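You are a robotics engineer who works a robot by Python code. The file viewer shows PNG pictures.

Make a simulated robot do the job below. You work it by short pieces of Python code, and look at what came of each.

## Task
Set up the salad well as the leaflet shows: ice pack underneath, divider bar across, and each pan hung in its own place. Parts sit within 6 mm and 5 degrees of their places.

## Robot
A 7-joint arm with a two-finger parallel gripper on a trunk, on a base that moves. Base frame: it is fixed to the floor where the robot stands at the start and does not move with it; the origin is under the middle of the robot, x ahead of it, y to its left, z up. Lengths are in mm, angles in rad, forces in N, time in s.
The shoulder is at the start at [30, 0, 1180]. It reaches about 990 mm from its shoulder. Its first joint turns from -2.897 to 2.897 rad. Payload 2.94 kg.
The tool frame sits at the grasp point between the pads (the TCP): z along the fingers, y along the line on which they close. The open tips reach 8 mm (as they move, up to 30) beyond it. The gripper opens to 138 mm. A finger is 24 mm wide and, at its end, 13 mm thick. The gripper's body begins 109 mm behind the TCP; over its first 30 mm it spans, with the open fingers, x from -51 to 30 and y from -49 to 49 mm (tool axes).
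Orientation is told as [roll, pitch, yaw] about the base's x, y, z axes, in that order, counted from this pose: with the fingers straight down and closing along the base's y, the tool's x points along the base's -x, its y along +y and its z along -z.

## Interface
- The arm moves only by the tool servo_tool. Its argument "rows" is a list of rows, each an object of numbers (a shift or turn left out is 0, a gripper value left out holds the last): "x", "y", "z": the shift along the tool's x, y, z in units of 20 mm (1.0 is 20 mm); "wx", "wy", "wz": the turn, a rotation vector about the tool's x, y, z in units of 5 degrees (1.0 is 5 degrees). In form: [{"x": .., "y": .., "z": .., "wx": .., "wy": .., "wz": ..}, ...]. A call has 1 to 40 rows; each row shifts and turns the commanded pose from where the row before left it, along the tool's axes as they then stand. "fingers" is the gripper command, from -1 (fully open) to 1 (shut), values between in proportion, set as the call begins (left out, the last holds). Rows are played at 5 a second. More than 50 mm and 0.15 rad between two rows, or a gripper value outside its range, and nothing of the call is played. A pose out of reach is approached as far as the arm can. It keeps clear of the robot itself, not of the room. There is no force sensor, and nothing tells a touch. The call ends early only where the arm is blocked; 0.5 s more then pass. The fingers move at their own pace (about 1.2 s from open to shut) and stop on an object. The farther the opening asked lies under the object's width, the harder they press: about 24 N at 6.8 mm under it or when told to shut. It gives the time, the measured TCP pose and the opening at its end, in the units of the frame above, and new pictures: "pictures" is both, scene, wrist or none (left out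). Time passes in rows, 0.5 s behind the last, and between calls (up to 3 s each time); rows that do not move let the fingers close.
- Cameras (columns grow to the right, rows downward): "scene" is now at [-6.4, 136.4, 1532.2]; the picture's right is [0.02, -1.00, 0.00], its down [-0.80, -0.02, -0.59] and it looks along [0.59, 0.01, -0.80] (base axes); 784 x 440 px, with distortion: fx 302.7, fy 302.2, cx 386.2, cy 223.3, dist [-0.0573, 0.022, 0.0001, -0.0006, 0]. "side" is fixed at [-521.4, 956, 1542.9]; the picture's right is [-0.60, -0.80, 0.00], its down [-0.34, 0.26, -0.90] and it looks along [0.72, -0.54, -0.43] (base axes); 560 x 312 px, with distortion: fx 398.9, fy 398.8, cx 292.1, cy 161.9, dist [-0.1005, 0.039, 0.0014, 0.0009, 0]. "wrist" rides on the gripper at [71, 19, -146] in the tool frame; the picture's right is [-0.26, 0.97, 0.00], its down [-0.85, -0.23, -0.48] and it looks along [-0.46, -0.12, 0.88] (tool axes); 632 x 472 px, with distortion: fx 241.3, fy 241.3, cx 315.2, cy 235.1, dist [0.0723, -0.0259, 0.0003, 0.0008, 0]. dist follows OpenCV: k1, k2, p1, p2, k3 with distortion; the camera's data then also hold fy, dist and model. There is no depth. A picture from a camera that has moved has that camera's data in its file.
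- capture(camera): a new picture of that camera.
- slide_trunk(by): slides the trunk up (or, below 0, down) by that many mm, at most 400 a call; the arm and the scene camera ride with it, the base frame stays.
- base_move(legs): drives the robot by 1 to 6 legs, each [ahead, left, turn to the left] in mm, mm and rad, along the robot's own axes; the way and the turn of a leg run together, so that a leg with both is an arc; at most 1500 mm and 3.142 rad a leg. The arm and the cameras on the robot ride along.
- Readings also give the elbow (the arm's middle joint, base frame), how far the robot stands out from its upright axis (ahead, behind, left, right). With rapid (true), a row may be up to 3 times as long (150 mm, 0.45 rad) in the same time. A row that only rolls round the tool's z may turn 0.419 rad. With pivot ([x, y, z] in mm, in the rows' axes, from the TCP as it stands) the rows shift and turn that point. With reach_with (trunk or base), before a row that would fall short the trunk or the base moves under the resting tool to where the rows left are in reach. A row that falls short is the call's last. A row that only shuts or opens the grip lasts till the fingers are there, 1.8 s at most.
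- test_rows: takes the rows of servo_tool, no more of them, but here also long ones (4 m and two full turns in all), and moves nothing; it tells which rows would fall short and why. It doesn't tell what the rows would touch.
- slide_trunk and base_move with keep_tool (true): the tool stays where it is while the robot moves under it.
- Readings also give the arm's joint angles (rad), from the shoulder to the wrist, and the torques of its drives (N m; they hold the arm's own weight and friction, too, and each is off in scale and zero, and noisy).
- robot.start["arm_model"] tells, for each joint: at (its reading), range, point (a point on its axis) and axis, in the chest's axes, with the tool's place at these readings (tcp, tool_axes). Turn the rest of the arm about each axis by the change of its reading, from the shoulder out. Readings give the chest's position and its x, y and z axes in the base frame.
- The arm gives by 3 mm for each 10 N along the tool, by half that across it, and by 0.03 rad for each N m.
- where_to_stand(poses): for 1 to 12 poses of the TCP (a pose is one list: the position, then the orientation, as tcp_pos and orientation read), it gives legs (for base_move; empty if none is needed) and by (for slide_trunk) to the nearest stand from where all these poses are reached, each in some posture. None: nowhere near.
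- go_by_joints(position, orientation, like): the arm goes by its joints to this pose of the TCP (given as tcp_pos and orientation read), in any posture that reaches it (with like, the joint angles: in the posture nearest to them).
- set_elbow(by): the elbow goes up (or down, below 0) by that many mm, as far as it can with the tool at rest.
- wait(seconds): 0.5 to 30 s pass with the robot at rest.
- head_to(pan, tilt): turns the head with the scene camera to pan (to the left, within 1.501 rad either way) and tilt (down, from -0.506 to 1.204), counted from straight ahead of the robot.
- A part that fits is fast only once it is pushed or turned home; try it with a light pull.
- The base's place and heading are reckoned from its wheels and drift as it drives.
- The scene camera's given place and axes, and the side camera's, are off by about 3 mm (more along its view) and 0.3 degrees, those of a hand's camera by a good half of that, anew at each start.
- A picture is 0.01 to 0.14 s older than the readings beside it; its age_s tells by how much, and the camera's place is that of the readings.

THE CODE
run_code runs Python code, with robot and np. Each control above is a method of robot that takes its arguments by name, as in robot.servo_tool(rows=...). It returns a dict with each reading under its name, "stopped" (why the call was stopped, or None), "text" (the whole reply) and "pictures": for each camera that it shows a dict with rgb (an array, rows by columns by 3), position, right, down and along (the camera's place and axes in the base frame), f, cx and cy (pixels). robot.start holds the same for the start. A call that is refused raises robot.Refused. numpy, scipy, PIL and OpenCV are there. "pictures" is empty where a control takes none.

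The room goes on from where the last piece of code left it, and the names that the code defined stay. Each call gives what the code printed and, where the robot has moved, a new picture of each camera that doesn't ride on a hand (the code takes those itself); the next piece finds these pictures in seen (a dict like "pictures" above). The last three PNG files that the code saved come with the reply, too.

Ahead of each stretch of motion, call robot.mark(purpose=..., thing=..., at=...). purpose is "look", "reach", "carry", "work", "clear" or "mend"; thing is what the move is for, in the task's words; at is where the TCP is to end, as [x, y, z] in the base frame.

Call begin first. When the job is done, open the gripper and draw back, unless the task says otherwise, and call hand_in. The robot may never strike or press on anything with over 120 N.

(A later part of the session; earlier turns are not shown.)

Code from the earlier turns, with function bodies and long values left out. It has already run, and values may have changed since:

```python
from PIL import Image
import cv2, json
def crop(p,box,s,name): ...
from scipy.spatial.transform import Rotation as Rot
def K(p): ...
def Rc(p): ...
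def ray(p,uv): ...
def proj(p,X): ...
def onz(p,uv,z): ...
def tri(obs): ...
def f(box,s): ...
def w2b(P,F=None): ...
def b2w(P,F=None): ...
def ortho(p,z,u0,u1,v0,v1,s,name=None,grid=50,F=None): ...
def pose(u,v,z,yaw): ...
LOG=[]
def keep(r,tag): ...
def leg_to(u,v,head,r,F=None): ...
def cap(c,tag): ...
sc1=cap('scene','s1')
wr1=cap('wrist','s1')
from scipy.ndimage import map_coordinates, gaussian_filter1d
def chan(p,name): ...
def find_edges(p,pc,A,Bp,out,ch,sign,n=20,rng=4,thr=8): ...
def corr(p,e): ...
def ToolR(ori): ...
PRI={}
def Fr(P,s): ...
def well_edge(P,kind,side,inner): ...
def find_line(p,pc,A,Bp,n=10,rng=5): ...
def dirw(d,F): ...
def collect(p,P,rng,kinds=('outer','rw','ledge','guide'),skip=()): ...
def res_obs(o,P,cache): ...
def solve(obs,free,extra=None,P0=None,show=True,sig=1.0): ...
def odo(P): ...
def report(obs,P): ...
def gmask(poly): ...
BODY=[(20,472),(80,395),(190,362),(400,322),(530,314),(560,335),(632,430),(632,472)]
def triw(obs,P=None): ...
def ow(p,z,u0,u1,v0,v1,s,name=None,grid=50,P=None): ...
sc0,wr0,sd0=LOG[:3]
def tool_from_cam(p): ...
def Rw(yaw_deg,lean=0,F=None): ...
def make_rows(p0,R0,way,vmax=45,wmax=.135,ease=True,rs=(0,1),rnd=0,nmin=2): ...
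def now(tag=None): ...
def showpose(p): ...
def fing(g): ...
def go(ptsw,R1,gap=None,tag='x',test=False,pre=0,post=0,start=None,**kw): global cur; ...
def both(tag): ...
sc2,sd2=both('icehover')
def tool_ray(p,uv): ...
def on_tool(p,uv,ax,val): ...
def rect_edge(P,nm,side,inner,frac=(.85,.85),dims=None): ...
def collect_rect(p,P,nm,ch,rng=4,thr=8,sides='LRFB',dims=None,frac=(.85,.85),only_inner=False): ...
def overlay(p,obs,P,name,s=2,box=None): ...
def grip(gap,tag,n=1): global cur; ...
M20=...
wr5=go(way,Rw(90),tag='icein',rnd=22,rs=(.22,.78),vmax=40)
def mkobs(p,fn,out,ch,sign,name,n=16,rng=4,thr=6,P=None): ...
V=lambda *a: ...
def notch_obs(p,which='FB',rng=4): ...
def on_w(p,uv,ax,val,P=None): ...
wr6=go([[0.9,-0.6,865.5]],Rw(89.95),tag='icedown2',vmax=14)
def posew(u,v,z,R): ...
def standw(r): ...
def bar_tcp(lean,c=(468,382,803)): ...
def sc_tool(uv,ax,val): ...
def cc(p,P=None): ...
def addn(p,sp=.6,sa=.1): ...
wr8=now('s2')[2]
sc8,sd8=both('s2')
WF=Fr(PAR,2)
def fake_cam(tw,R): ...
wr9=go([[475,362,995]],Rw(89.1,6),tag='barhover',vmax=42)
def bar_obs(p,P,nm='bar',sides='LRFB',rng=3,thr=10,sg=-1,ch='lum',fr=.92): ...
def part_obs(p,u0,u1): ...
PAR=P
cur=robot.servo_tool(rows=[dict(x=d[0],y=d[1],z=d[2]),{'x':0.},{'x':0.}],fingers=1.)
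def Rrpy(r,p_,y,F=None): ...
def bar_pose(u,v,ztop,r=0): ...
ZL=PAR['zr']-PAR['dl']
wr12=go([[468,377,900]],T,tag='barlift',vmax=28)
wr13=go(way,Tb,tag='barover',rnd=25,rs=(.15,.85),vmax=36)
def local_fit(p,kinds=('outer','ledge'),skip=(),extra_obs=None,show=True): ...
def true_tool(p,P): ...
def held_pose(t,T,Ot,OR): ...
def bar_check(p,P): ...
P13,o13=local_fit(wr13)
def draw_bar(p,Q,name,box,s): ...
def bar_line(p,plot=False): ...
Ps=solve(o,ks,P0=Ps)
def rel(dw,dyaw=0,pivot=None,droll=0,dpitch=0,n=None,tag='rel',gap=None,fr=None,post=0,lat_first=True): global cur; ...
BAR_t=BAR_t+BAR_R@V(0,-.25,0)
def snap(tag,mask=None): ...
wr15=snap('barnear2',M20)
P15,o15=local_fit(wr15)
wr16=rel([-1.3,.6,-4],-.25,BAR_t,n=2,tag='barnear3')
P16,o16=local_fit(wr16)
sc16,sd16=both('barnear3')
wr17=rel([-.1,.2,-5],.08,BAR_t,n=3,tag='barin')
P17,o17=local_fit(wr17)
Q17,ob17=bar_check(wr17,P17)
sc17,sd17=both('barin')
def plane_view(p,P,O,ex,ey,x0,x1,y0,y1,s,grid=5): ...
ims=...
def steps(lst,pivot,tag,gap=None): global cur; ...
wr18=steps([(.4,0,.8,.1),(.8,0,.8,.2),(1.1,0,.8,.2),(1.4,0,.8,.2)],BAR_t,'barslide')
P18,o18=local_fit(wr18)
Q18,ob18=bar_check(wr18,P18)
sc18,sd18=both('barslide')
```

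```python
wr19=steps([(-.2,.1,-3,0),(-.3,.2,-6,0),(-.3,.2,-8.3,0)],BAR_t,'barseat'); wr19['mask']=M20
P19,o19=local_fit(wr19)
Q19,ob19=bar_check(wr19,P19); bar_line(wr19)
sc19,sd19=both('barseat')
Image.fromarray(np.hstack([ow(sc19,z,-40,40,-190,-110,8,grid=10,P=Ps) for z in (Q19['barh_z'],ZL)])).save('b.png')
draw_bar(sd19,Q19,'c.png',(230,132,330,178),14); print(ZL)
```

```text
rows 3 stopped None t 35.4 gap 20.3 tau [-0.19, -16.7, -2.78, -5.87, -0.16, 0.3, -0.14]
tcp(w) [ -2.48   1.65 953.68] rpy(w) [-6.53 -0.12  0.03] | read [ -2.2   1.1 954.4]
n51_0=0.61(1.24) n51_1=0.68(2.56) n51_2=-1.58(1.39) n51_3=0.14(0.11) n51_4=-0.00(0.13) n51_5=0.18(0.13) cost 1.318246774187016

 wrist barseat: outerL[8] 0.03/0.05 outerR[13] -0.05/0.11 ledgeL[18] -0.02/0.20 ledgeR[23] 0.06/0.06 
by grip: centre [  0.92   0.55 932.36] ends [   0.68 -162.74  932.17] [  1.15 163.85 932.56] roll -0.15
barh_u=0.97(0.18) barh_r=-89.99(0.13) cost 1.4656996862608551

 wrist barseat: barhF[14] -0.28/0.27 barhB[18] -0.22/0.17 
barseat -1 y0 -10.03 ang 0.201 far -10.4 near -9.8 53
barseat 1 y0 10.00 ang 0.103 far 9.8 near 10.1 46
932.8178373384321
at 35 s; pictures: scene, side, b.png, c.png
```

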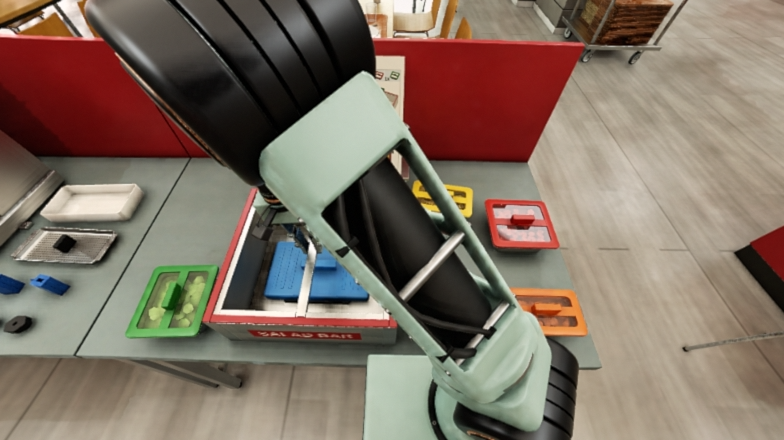

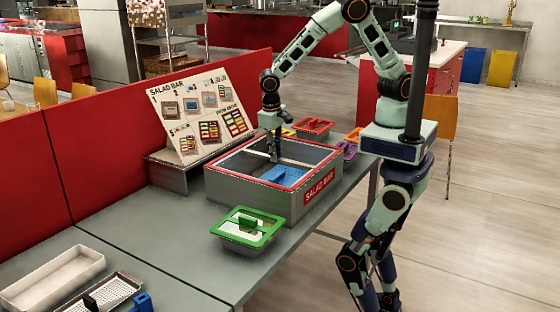

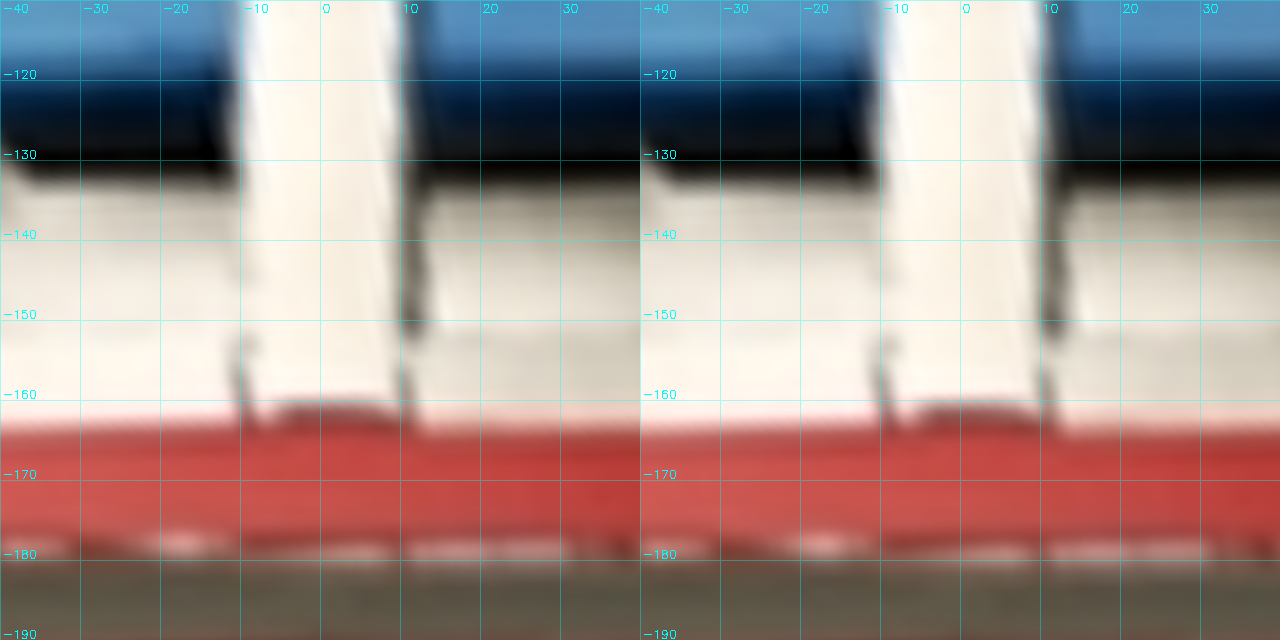

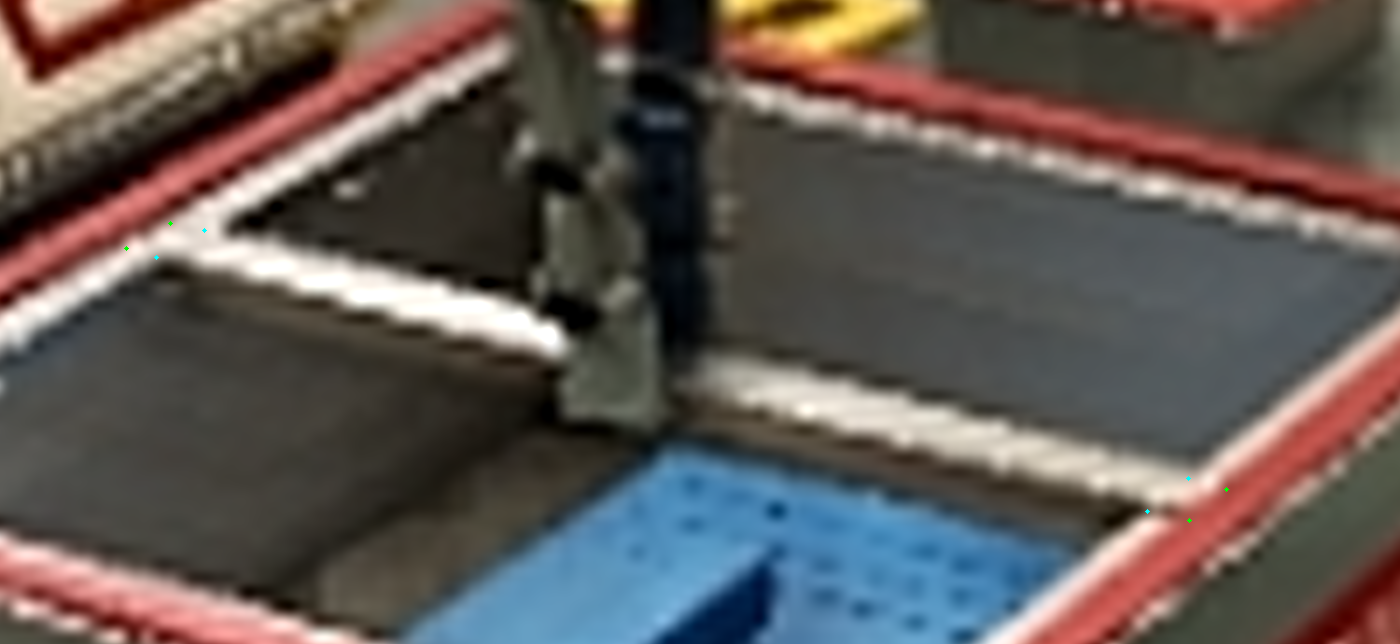

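```python
PAR.update(big_a=88.,big_b=81.,big_t=5.,sm_a=88.,sm_b=54.,sm_t=5.)
init=dict(red=(533,147,0,'big','red'),green=(-335,-88,94,'big','green'),orange=(528,-108,0,'sm','orange'),yellow=(325,226,-12,'sm','yellow'),purple=(328,-118,4,'sm','purple'))
for k,(u,v,r,d,ch) in init.items():
    PAR.update({k+'_u':u,k+'_v':v,k+'_r':r,k+'_z':868.})
    PAR.setdefault('b_'+ch,0.); PRI['b_'+ch]=(0,.3)
for k in list(PAR):
    if k.startswith('n') and k!='nw' and k in P19 and PAR[k]==0: pass
def pan_obs(p,k,P,rng,nm=None,sides='LRFB',only_inner=False):
    d,ch=init[k][3:]
    return collect_rect(p,P,nm or k,ch,rng,7,sides,dims=d,frac=(.78,.7),only_inner=only_inner)
views=dict(red=[sc2,sc16,wr8,wr9,sd0,sc1],green=[sc1,sc8,wr1,sd0,sc0],orange=[sc2,wr1,wr0,sd0],yellow=[sc2,sc8,wr8,wr9,wr12],purple=[sc1,sc2,wr1,wr0,wr8,sc0])
wr12['mask']=M20
fr=[k+s for k in init for s in ('_u','_v','_r','_z')]+['big_a','big_b','big_t','sm_a','sm_b','sm_t']
for rng in (7,4,2.5):
    po=[]
    for k in init:
        for p in views[k]: po+=pan_obs(p,k,PAR,rng)
    PAR=solve(po,fr,show=rng<3)
report(po,PAR)
overlay(wr9,po,PAR,'a.png'); overlay(wr8,po,PAR,'b.png')
Image.fromarray(np.hstack([ow(p,893,480,590,110,190,6,grid=10) for p in (sc16,wr9)])).save('c.png')
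```

```text
red_u=539.35(0.30) red_v=135.43(0.23) red_r=-1.10(0.23) red_z=866.11(0.52) green_u=-322.99(0.27) green_v=-106.89(0.32) green_r=93.16(0.23) green_z=868.81(0.57) orange_u=533.95(0.85) orange_v=-116.65(0.31) orange_r=-1.17(0.32) orange_z=865.91(0.77) yellow_u=328.17(0.19) yellow_v=219.97(0.17) yellow_r=-9.63(0.19) yellow_z=868.31(0.25) purple_u=327.85(0.17) purple_v=-126.49(0.22) purple_r=3.47(0.24) purple_z=867.91(0.33) big_a=87.97(0.30) big_b=80.95(0.28) big_t=1.93(0.83) sm_a=88.23(0.18) sm_b=54.17(0.16) sm_t=4.21(0.52) cost 57.11275313678941

 scene icehover: redL[24] 0.07/0.08 redR[24] 0.07/0.06 redF[24] -0.22/0.17 redB[24] 0.33/0.05 
 scene barnear3: redL[24] 0.18/0.07 redR[24] 0.20/0.11 redF[24] 0.26/0.15 redB[24] 0.01/0.09 
 wrist s2: redL[24] 0.27/0.24 redB[10] -0.42/0.14 
 wrist barhover: redL[20] -0.71/0.25 redB[17] 0.03/0.19 
 side start: redL[24] 0.05/0.11 redR[24] -0.19/0.19 redF[24] -0.27/0.07 redB[24] 0.34/0.08 
 scene s1: redL[24] 0.03/0.10 redR[24] 0.03/0.04 redF[24] -0.16/0.16 redB[24] 0.30/0.05 greenL[24] 0.02/0.16 greenR[24] -0.42/0.07 greenF[24] 0.04/0.14 greenB[24] -0.05/0.05 
 scene s2: greenL[24] -0.44/0.15 greenR[24] 0.14/0.04 greenF[24] -0.30/0.44 greenB[24] 0.04/0.08 
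 wrist s1: greenR[24] 0.26/0.13 greenF[24] 0.11/0.07 greenB[19] 0.30/0.07 
 side start: greenL[24] 0.07/0.12 greenR[24] -0.42/0.08 greenF[24] -0.16/0.04 greenB[24] -0.25/0.08 
 scene start: greenL[24] 0.07/0.19 greenR[24] -0.50/0.05 greenF[24] 0.17/0.13 greenB[24] -0.11/0.11 
 scene icehover: orangeL[24] -0.02/0.14 orangeR[24] -0.04/0.05 orangeF[24] -0.34/0.05 orangeB[24] 0.10/0.10 
 wrist s1: orangeL[24] 0.01/0.14 orangeR[20] -0.14/0.03 orangeF[22] 0.10/0.07 orangeB[24] -0.28/0.09 
 wrist start: orangeL[24] -0.29/0.27 orangeR[15] 0.09/0.04 orangeF[6] -0.15/0.04 orangeB[24] -0.16/0.18 
 side start: orangeL[24] 0.05/0.15 orangeR[24] -0.54/0.11 orangeF[24] -0.19/0.03 orangeB[24] 0.13/0.07 
 scene icehover: yellowL[24] 0.59/0.10 yellowR[24] 0.12/0.12 yellowF[24] -0.35/0.22 yellowB[24] 0.26/0.17 
 scene s2: yellowL[24] -0.20/0.01 yellowR[24] 0.00/0.07 yellowF[24] -0.06/0.09 yellowB[24] 0.11/0.07 
 wrist s2: yellowL[13] -0.37/0.12 yellowR[24] 0.07/0.06 yellowF[22] -0.16/0.09 yellowB[15] -0.24/0.07 
 wrist barhover: yellowL[21] -0.09/0.06 yellowR[24] 0.06/0.23 yellowF[24] 1.13/0.17 yellowB[17] -0.43/0.07 
 wrist barlift: yellowR[21] -0.72/0.09 yellowF[14] -0.18/0.07 yellowB[4] 1.36/1.75 
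 scene s1: purpleL[8] 0.28/0.43 purpleR[24] 0.14/0.12 purpleF[24] 0.01/0.07 purpleB[24] 0.23/0.10 
 scene icehover: purpleL[8] 0.33/0.20 purpleR[24] 0.13/0.13 purpleF[24] -0.05/0.06 purpleB[24] 0.28/0.08 
 wrist s1: purpleL[24] 0.69/0.19 purpleR[24] 0.14/0.06 purpleF[24] 0.48/0.10 purpleB[24] -0.17/0.09 
 wrist start: purpleL[24] 0.07/0.14 purpleR[24] 0.03/0.22 purpleF[24] 0.17/0.10 purpleB[24] 0.14/0.04 
 wrist s2: purpleL[24] -0.12/0.15 purpleR[16] 0.01/0.13 purpleB[24] 1.94/0.42 
 scene start: purpleL[12] 0.13/0.25 purpleR[24] 0.37/0.21 purpleF[24] 0.18/0.08 purpleB[24] 0.14/0.07
at 35 s; pictures: a.png, b.png, c.png
```

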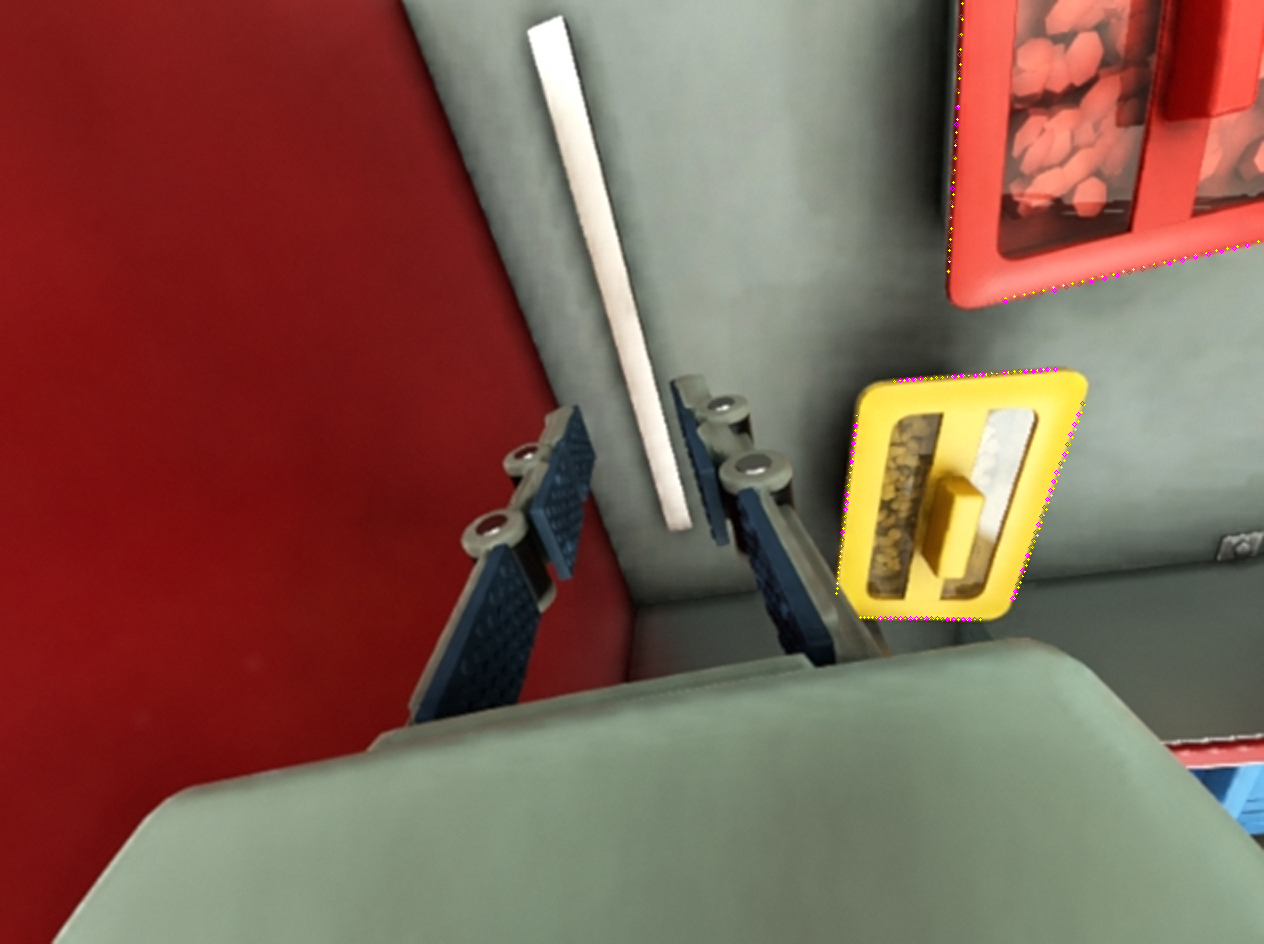

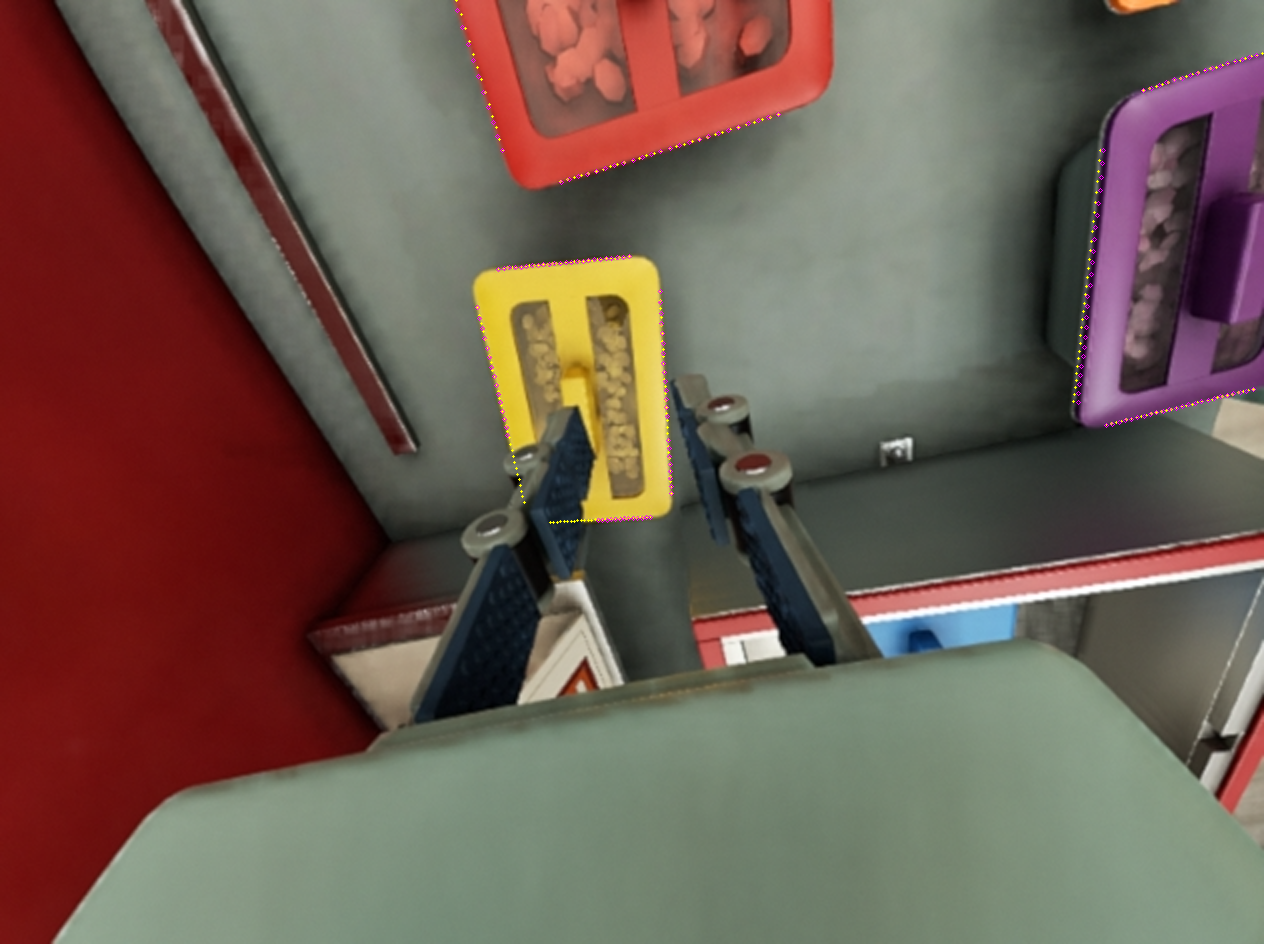

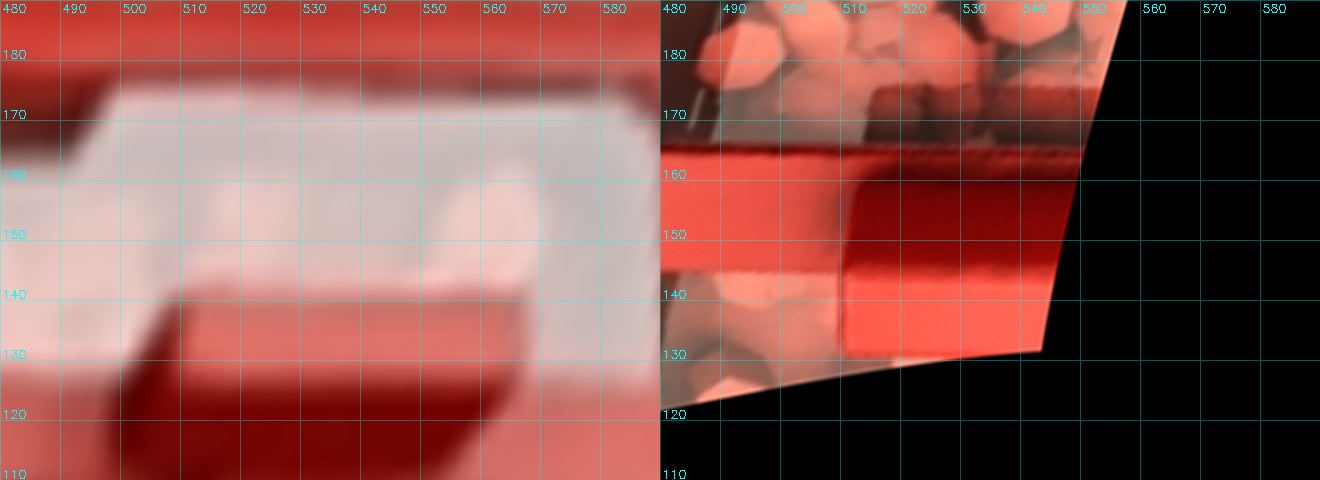

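```python
robot.mark(purpose='clear',thing='divider bar',at=w2b([-4,1,1000]).round(1).tolist())
ZG=903.
p0,R0,_=now()
tr_=V(PAR['red_u'],PAR['red_v'],ZG)
rows,tr=make_rows(p0,R0,([w2b(q) for q in ([-5,1.5,1005],[tr_[0]-10,tr_[1]-3,1000],tr_)],Rw(90+PAR['red_r'])),rnd=22,rs=(.1,.8),vmax=44)
print(len(rows),b2w(tr).round().tolist()); print(robot.test_rows(rows=rows)['text'])
cur=robot.servo_tool(rows=[{'x':0.}],fingers=fing(40)); print(cur['finger_gap'],cur['time_s'])
robot.mark(purpose='reach',thing='red pan',at=w2b(tr_).round(1).tolist())
cur=robot.servo_tool(rows=rows); print(cur['text'])
M40=gmask([BODY,[(335,183),(360,183),(385,195),(406,230),(449,332),(388,335),(345,275),(335,215)],[(268,203),(290,200),(300,230),(287,290),(264,355),(196,365),(222,262),(245,222)]])
wr20=snap('reddown',M40); sc20,sd20=both('reddown')
crop(wr20,(0,0,632,472),2,'a.png'); crop(sc20,(190,160,430,350),5,'b.png')
```

```text
18 [[-3.0, 2.0, 971.0], [10.0, 5.0, 1000.0], [48.0, 14.0, 1004.0], [88.0, 24.0, 1004.0], [129.0, 34.0, 1004.0], [169.0, 44.0, 1003.0], [210.0, 54.0, 1003.0], [250.0, 64.0, 1003.0], [291.0, 74.0, 1002.0], [331.0, 84.0, 1002.0], [372.0, 94.0, 1001.0], [412.0, 104.0, 1001.0], [453.0, 114.0, 1001.0], [493.0, 124.0, 1000.0], [528.0, 132.0, 982.0], [536.0, 134.0, 939.0], [538.0, 135.0, 914.0], [539.0, 135.0, 903.0]]
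every row is in reach
39.4 36.2
time_s: 40.3
tcp_pos: [897.9, -240.0, 905.1]
orientation: [0.003, -0.001, 1.941]
finger_gap: 39.4
joint angles: [0.297, 0.742, -0.215, 1.724, 0.227, 0.7, -2.185]
joint torques: [-0.25, -18.29, -1.6, -5.37, -0.05, -0.03, -0.08]
elbow: [653.4, -184.4, 1422.0]
joints allow a turn about the tool's z of: [5.76, -1.745]
trunk travel left (down, up): [-400.0, 54.0]
robot x, y, heading: [353.7, -218.3, 0.388]
stands out: [545.0, 283.0, 283.0, 324.0]
chest position: [358.2, -213.9, 1179.7]
chest axes: [[0.9265, 0.3764, 0.0001], [-0.3764, 0.9265, 0.0], [-0.0001, 0.0, 1.0]]
head pan, tilt: [0.019, 0.935]
tcp(w) [538.5  138.17 904.48] rpy(w) [ 0.12 -0.01 88.92] | read [539.6 137.9 905.1]
at 40 s; pictures: scene, side, a.png, b.png
```

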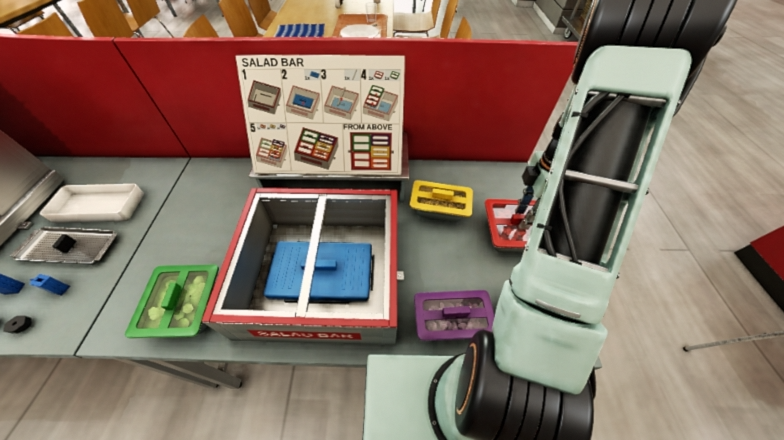

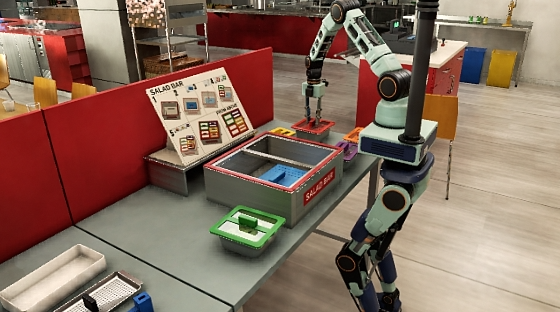

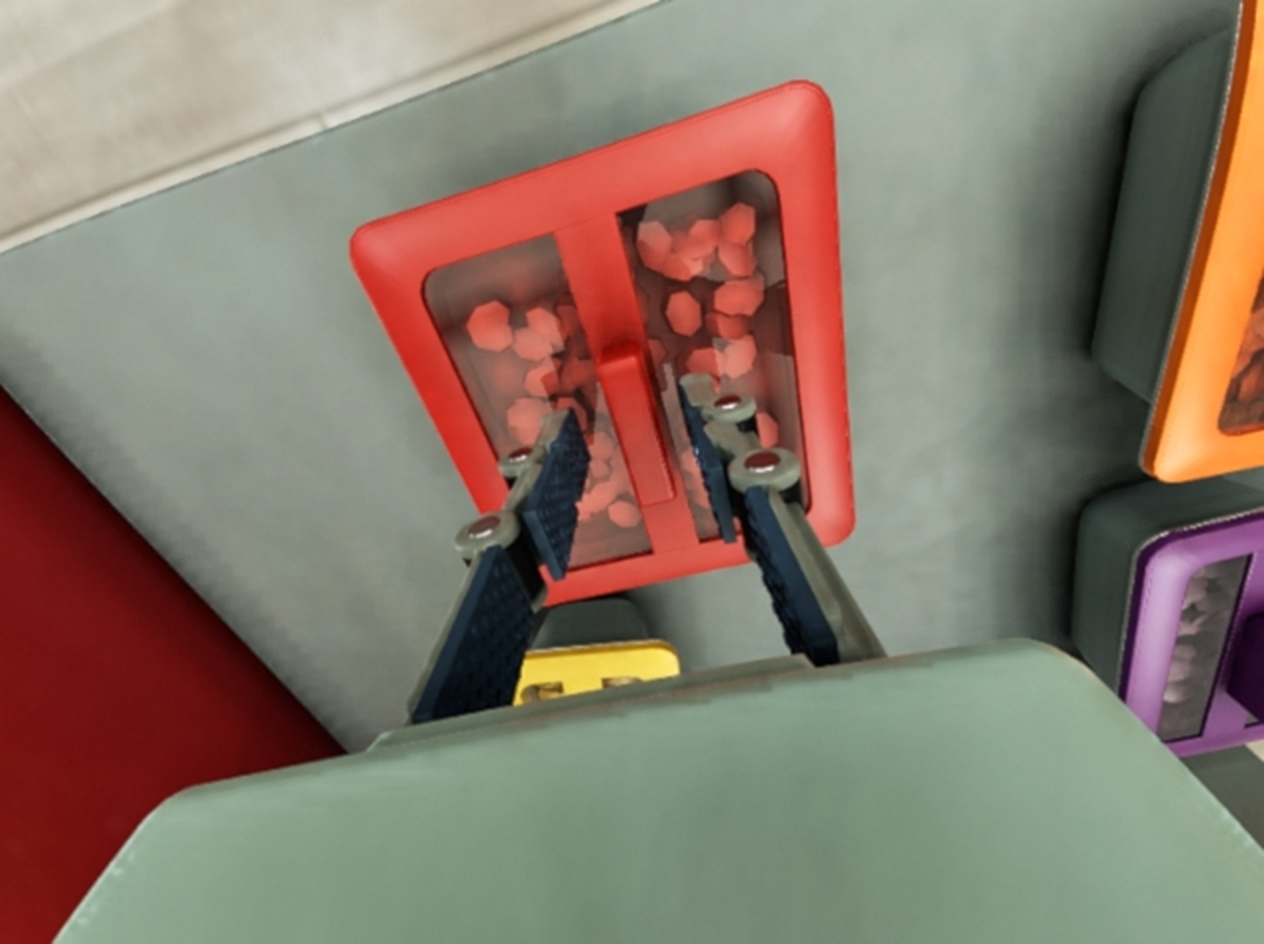

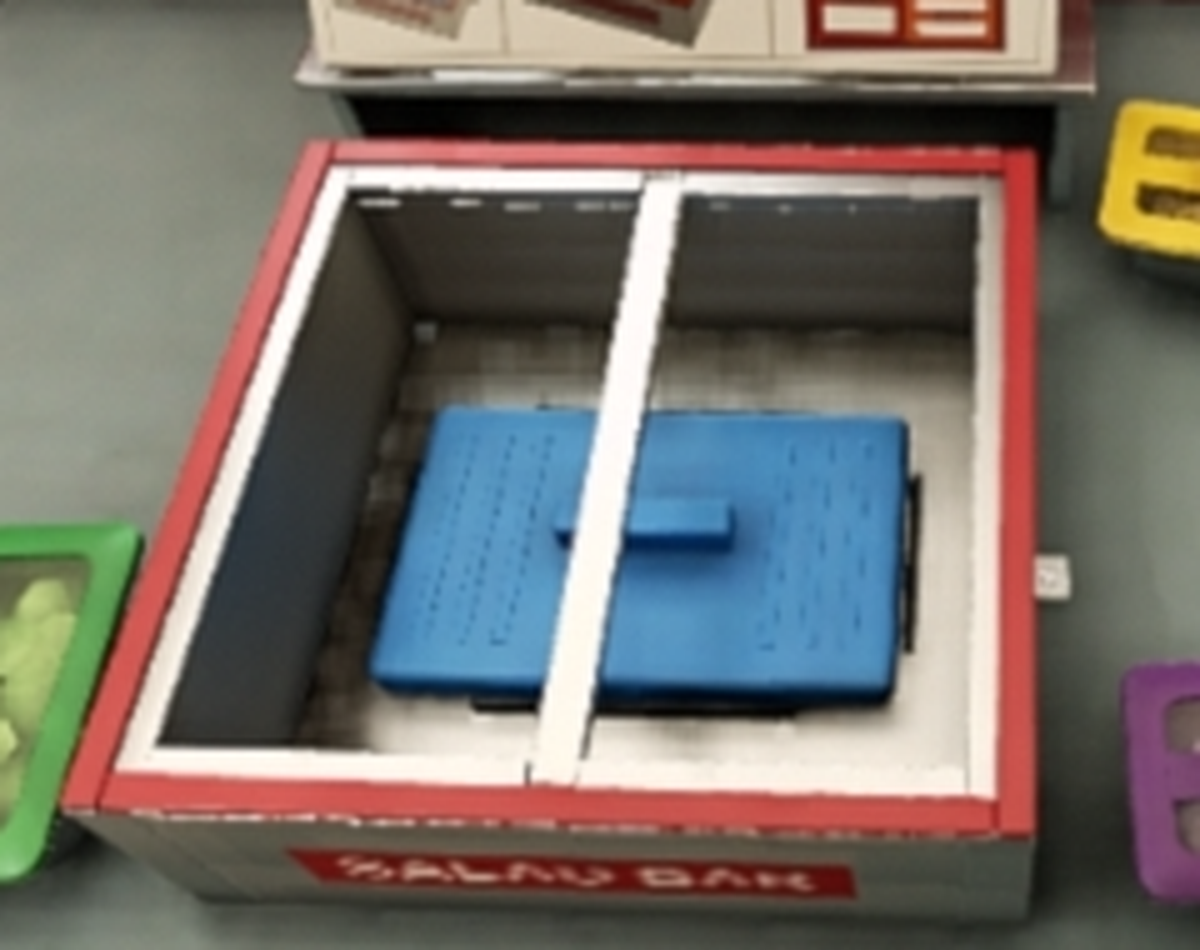

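```python
def pan_fit(p,k,P0,guess=None,nm='h',rngs=(7,3,2),sides='LRFB',show=True,fixz=None):
    P=dict(P0); g=guess or [P[k+s] for s in ('_u','_v','_z','_r')]
    P.update({nm+'_u':g[0],nm+'_v':g[1],nm+'_z':g[2] if fixz is None else fixz,nm+'_r':g[3]})
    for rng in rngs:
        o=pan_obs(p,k,P,rng,nm,sides)
        P=solve(o,[nm+s for s in (('_u','_v','_z','_r') if fixz is None else ('_u','_v','_r'))],P0=P,show=show and rng==rngs[-1])
    if show: report(o,P)
    return P,o
def in_hand(p,P,nm='h'):
    t,T=tool_from_cam(p); F=Fr(P,p['stand'])
    Rb=Rot.from_euler('z',F['th']-np.pi/2+np.radians(P[nm+'_r'])).as_matrix()
    Ot=(w2b([P[nm+'_u'],P[nm+'_v'],P[nm+'_z']],F)-t)@T; OR=T.T@Rb
    print('in hand',Ot.round(2),'turn',np.degrees(np.arctan2(OR[1,0],OR[0,0])).round(2)); return Ot,OR
P,o=pan_fit(wr20,'red',PAR); in_hand(wr20,P); overlay(wr20,o,P,'a.png')
```

```text
h_u=537.66(0.12) h_v=136.48(0.15) h_z=867.81(0.25) h_r=-0.87(0.16) cost 0.49686204143595686

 wrist reddown: hL[14] -0.11/0.29 hR[24] -0.03/0.07 hF[24] 0.05/0.11 hB[14] 0.03/0.03 
in hand [-0.8   1.63 36.68] turn -0.21
at 40 s; pictures: a.png
```

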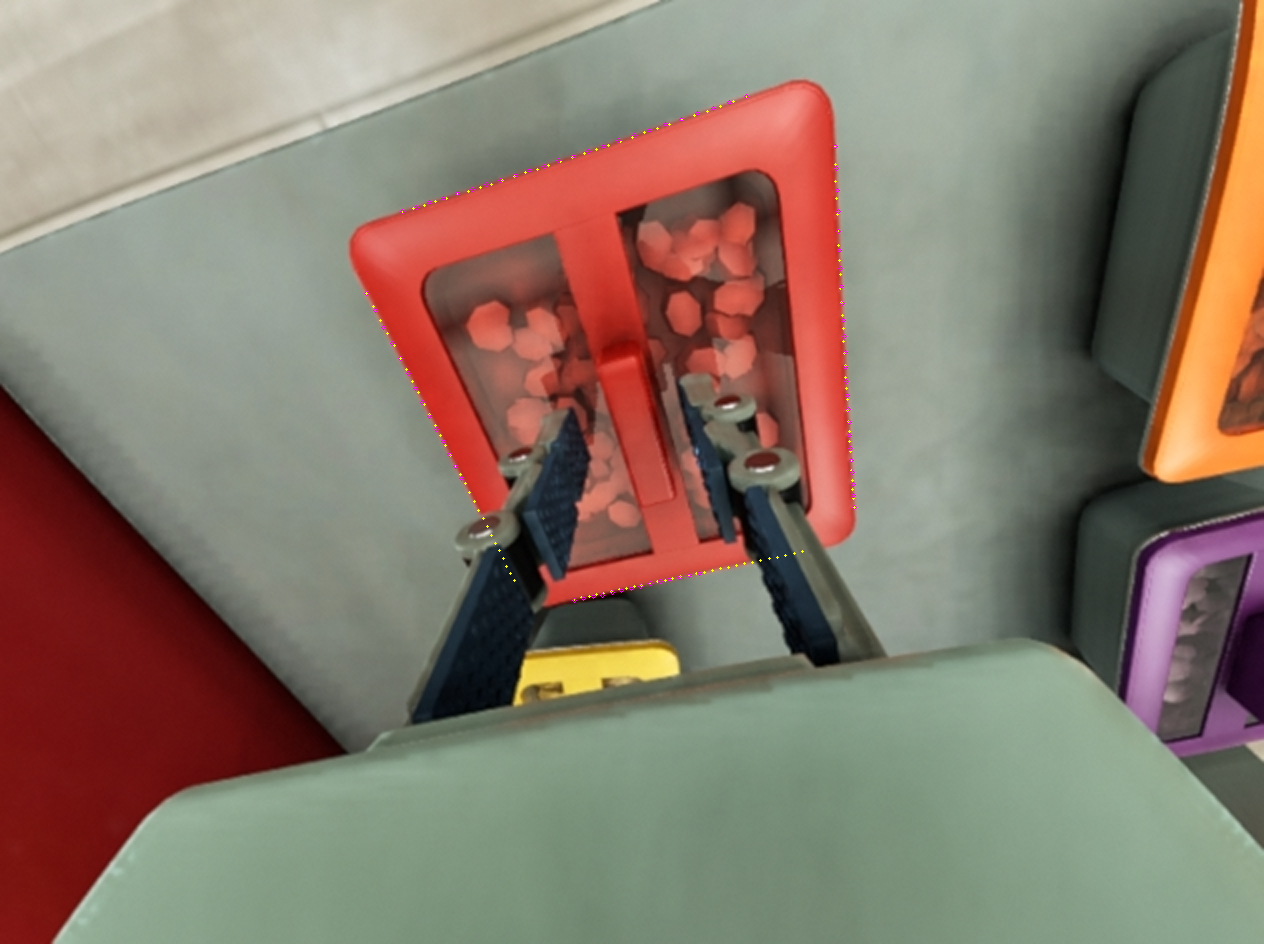

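```python
def close_on(p,Ot,tag,zt=34.3):
    global cur
    d=V(np.clip(Ot[0],-4,4) if abs(Ot[0])>1.5 else 0,Ot[1]+.7,Ot[2]-zt)/20
    cur=robot.servo_tool(rows=[dict(x=float(d[0]),y=float(d[1]),z=float(d[2])),{'x':0.},{'x':0.}],fingers=1.)
    print('stopped',cur['stopped'],'t',cur['time_s'],'gap',cur['finger_gap'],'tau',cur['joint torques'])
    return snap(tag,M14)
M14=gmask([BODY,[(320,187),(342,187),(364,205),(381,240),(437,332),(370,335),(333,280),(320,215)],[(285,200),(302,197),(314,240),(304,292),(279,355),(200,365),(245,262),(262,222)]])
Ot,OR=in_hand(wr20,P)
wr21=close_on(wr20,Ot,'redgrip')
P,o=pan_fit(wr21,'red',PAR); Ot,OR=in_hand(wr21,P); overlay(wr21,o,P,'a.png')
def place_pose(Ot,OR,u,v,z,r):
    Rb=Rot.from_euler('z',WF['th']-np.pi/2+np.radians(r)).as_matrix()
    T=Rb@OR.T; return b2w(w2b([u,v,z])-T@Ot),T
tp,Tp=place_pose(Ot,OR,-90,-82,954,0); print(tp)
c0=b2w(tool_from_cam(wr21)[0])
way=[[c0[0],c0[1],960],[c0[0]-150,c0[1]-55,1072],[tp[0]+5,tp[1]+2,1076],tp]
go(way,Tp,test=True,rnd=18,rs=(.15,.8),vmax=40)
```

```text
in hand [-0.8   1.63 36.68] turn -0.21
stopped None t 40.9 gap 16.0 tau [-0.21, -18.86, -1.36, -5.77, 0.1, -0.2, -0.12]
tcp(w) [539.63 133.82 901.49] rpy(w) [ 0.13 -0.11 88.92] | read [540.2 135.  900.7]
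h_u=538.59(0.12) h_v=134.94(0.14) h_z=867.66(0.25) h_r=-0.94(0.15) cost 0.5579792773549792

 wrist redgrip: hL[7] -0.12/0.18 hR[24] -0.05/0.06 hF[24] 0.05/0.08 hB[19] 0.06/0.03 
in hand [-1.   -1.17 33.83] turn -0.14
[-88.93964856 -83.09551319 987.83063653]
23 every row is in reach
[[540.0, 134.0, 917.0], [537.0, 133.0, 948.0], [515.0, 125.0, 978.0], [485.0, 114.0, 1001.0], [455.0, 103.0, 1023.0], [424.0, 92.0, 1046.0], [393.0, 80.0, 1066.0], [357.0, 68.0, 1072.0], [319.0, 55.0, 1073.0], [282.0, 43.0, 1073.0], [245.0, 30.0, 1073.0], [208.0, 18.0, 1074.0], [171.0, 5.0, 1074.0], [134.0, -8.0, 1074.0], [97.0, -20.0, 1074.0], [60.0, -33.0, 1075.0], [23.0, -45.0, 1075.0], [-15.0, -58.0, 1075.0], [-52.0, -70.0, 1076.0], [-83.0, -81.0, 1060.0], [-87.0, -82.0, 1021.0], [-88.0, -83.0, 998.0], [-89.0, -83.0, 988.0]]
at 41 s; pictures: scene, side, a.png
```

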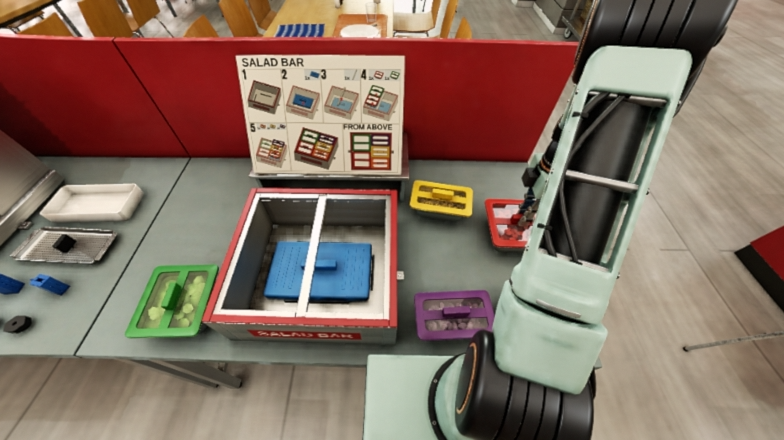

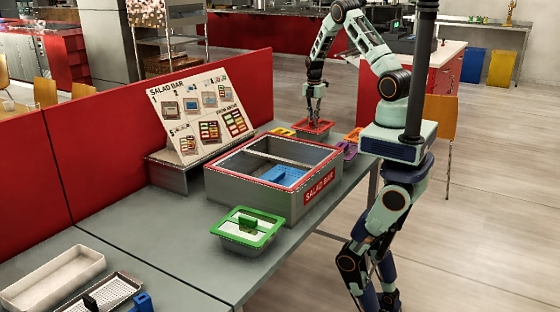

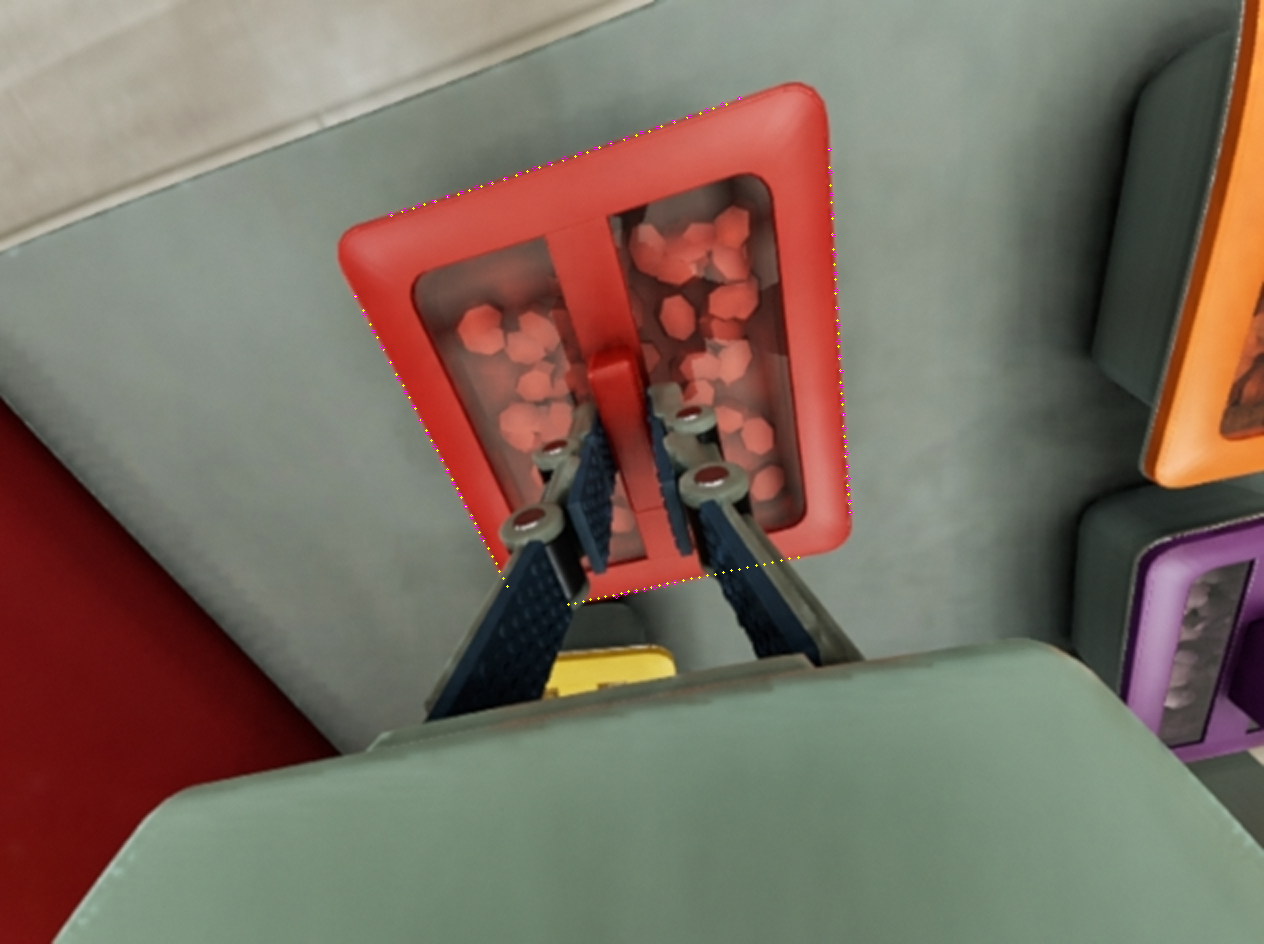

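```python
def make_rows(p0,R0,way,vmax=45,wmax=.135,ease=True,rs=(0,1),rnd=0,nmin=2,slow=None):
    pts,R1=way
    P=np.array([p0]+list(pts),float)
    seg=np.linalg.norm(np.diff(P,axis=0),axis=1); L=max(seg.sum(),1e-6)
    s=np.r_[0,np.cumsum(seg)]; ss=np.linspace(0,L,600)
    D=np.stack([np.interp(ss,s,P[:,i]) for i in range(3)],1)
    if rnd and len(P)>2:
        k=rnd/L*600; m=int(min(4*k,598))
        E=np.vstack([2*D[0]-D[m:0:-1],D,2*D[-1]-D[-2:-m-2:-1]])
        D=gaussian_filter1d(E,k,axis=0,truncate=3.9)[m:m+600]
    rv=Rot.from_matrix(R1@R0.T).as_rotvec(); ang=np.linalg.norm(rv)
    a=np.clip((np.linspace(0,1,600)-rs[0])/(rs[1]-rs[0]),0,1)
    vv=np.full(599,float(vmax))
    if slow: vv=np.interp(L-ss[1:],[slow[0],slow[0]+70],[slow[1],vmax])
    cost=np.r_[0,np.cumsum(np.maximum(np.linalg.norm(np.diff(D,axis=0),axis=1)/vv,np.diff(a)*ang/wmax)+1e-9)]
    n=max(nmin,int(np.ceil(cost[-1]+(2 if ease else 0))))
    w=np.ones(n)
    if ease and n>=4: w[0]=.4; w[1]=.8; w[-1]=.25; w[-2]=.6
    c=np.cumsum(w)/w.sum()*cost[-1]
    idx=np.interp(c,cost,np.arange(600))
    rows=[];pp,RR=np.array(p0,float),R0; tr=[]
    for i in idx:
        pn=np.array([np.interp(i,np.arange(600),D[:,j]) for j in range(3)]); Rn=Rot.from_rotvec(rv*np.interp(i,np.arange(600),a)).as_matrix()@R0
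        d=RR.T@(pn-pp)/20; wv=np.degrees(Rot.from_matrix(RR.T@Rn).as_rotvec())/5
        rows.append(dict(zip(('x','y','z','wx','wy','wz'),[round(float(x),5) for x in np.r_[d,wv]]))); pp,RR=pn,Rn; tr.append(pn)
    return rows,np.array(tr)
PLACED={}
def pan_mask(p,P,lst,base):
    m=base.astype(np.uint8).copy(); pc=cc(p,P); F=Fr(P,p['stand'])
    for k,(u,v,z,r) in lst:
        a,b=P[init[k][3]+'_a']+1.5,P[init[k][3]+'_b']+1.5
        s=np.linspace(-1,1,30); one=np.ones(30)
        E=np.vstack([np.c_[a*s,-b*one],np.c_[a*one,b*s],np.c_[-a*s,b*one],np.c_[-a*one,-b*s]])
        for dz in (0,-7):
            X=np.c_[E,np.zeros(len(E))]@Rot.from_euler('z',np.radians(r)).as_matrix().T+V(u,v,z+dz)
            q=proj(pc,w2b(X,F)); q=q[q[:,0]>-9000]
            if len(q)>3: cv2.fillPoly(m,[np.round(q).astype(np.int32)],1)
    return cv2.dilate(m,np.ones((5,5),np.uint8))>0
def pan_check(p,k,Ot,OR,base=None,name='a.png',kinds=('outer','ledge')):
    base=M14 if base is None else base
    p['id']=[i for i,q in enumerate(LOG) if q is p][0]
    t,T=tool_from_cam(p); c,Rb=held_pose(t,T,Ot,OR); g=list(c)+[np.degrees(np.arctan2(Rb[1,0],Rb[0,0]))]
    p['mask']=pan_mask(p,PAR,[(k,g)]+list(PLACED.items()),base)
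    P,o=local_fit(p,kinds=kinds)
    t,T=true_tool(p,P); c,Rb=held_pose(t,T,Ot,OR); g=list(c)+[np.degrees(np.arctan2(Rb[1,0],Rb[0,0]))]
    print('by grip',np.round(g,2),'tilt',np.degrees(np.arcsin(Rb[2,:2])).round(2))
    p['mask']=base
    Q,o2=pan_fit(p,k,P,g,rngs=(3,2))
    overlay(p,o+o2,Q,name); return Q,g
robot.mark(purpose='carry',thing='red pan',at=w2b(tp-V(0,0,16)).round(1).tolist())
way=[[c0[0],c0[1],960],[c0[0]-150,c0[1]-55,1072],[tp[0],tp[1],1078],tp]
wr22=go(way,Tp,tag='redover',rnd=16,rs=(.15,.8),vmax=42,slow=(70,24))
Q,g=pan_check(wr22,'red',Ot,OR)
sc22,sd22=both('redover'); crop(sd22,(190,110,360,230),8,'c.png')
```

```text
rows 24 stopped None t 46.6 gap 16.0 q [-0.881, 0.483, 0.194, 1.892, -0.131, 0.778, -0.428] tau [0.0, -18.93, 0.93, -8.55, -0.08, 0.08, -0.1] elbow [ 155. -204. 1484.] trunk [-400.0, 54.0] base [353.7, -218.3, 0.388]
tcp(w) [-88.3  -85.39 986.49] rpy(w) [-0.11  0.03 90.14] | read [-88.4 -85.9 985.7]
n58_0=-0.07(1.09) n58_1=-0.60(1.11) n58_2=-0.39(0.77) n58_3=0.04(0.16) n58_4=0.04(0.21) n58_5=0.10(0.17) cost 1.9563370244117568

 wrist redover: outerL[8] 0.22/0.09 outerF[5] 0.03/0.19 outerB[9] -0.29/0.10 ledgeL[9] -0.26/0.16 ledgeB[11] 0.18/0.09 
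by grip [-88.51 -84.47 952.68   0.21] tilt [0.15 0.15]
h_u=-88.68(0.14) h_v=-84.30(0.14) h_z=952.84(0.32) h_r=0.18(0.15) cost 0.3869883579306122

 wrist redover: hR[24] 0.03/0.15 hF[24] 0.00/0.12 hB[19] 0.01/0.18
at 47 s; pictures: scene, side, a.png, c.png
```

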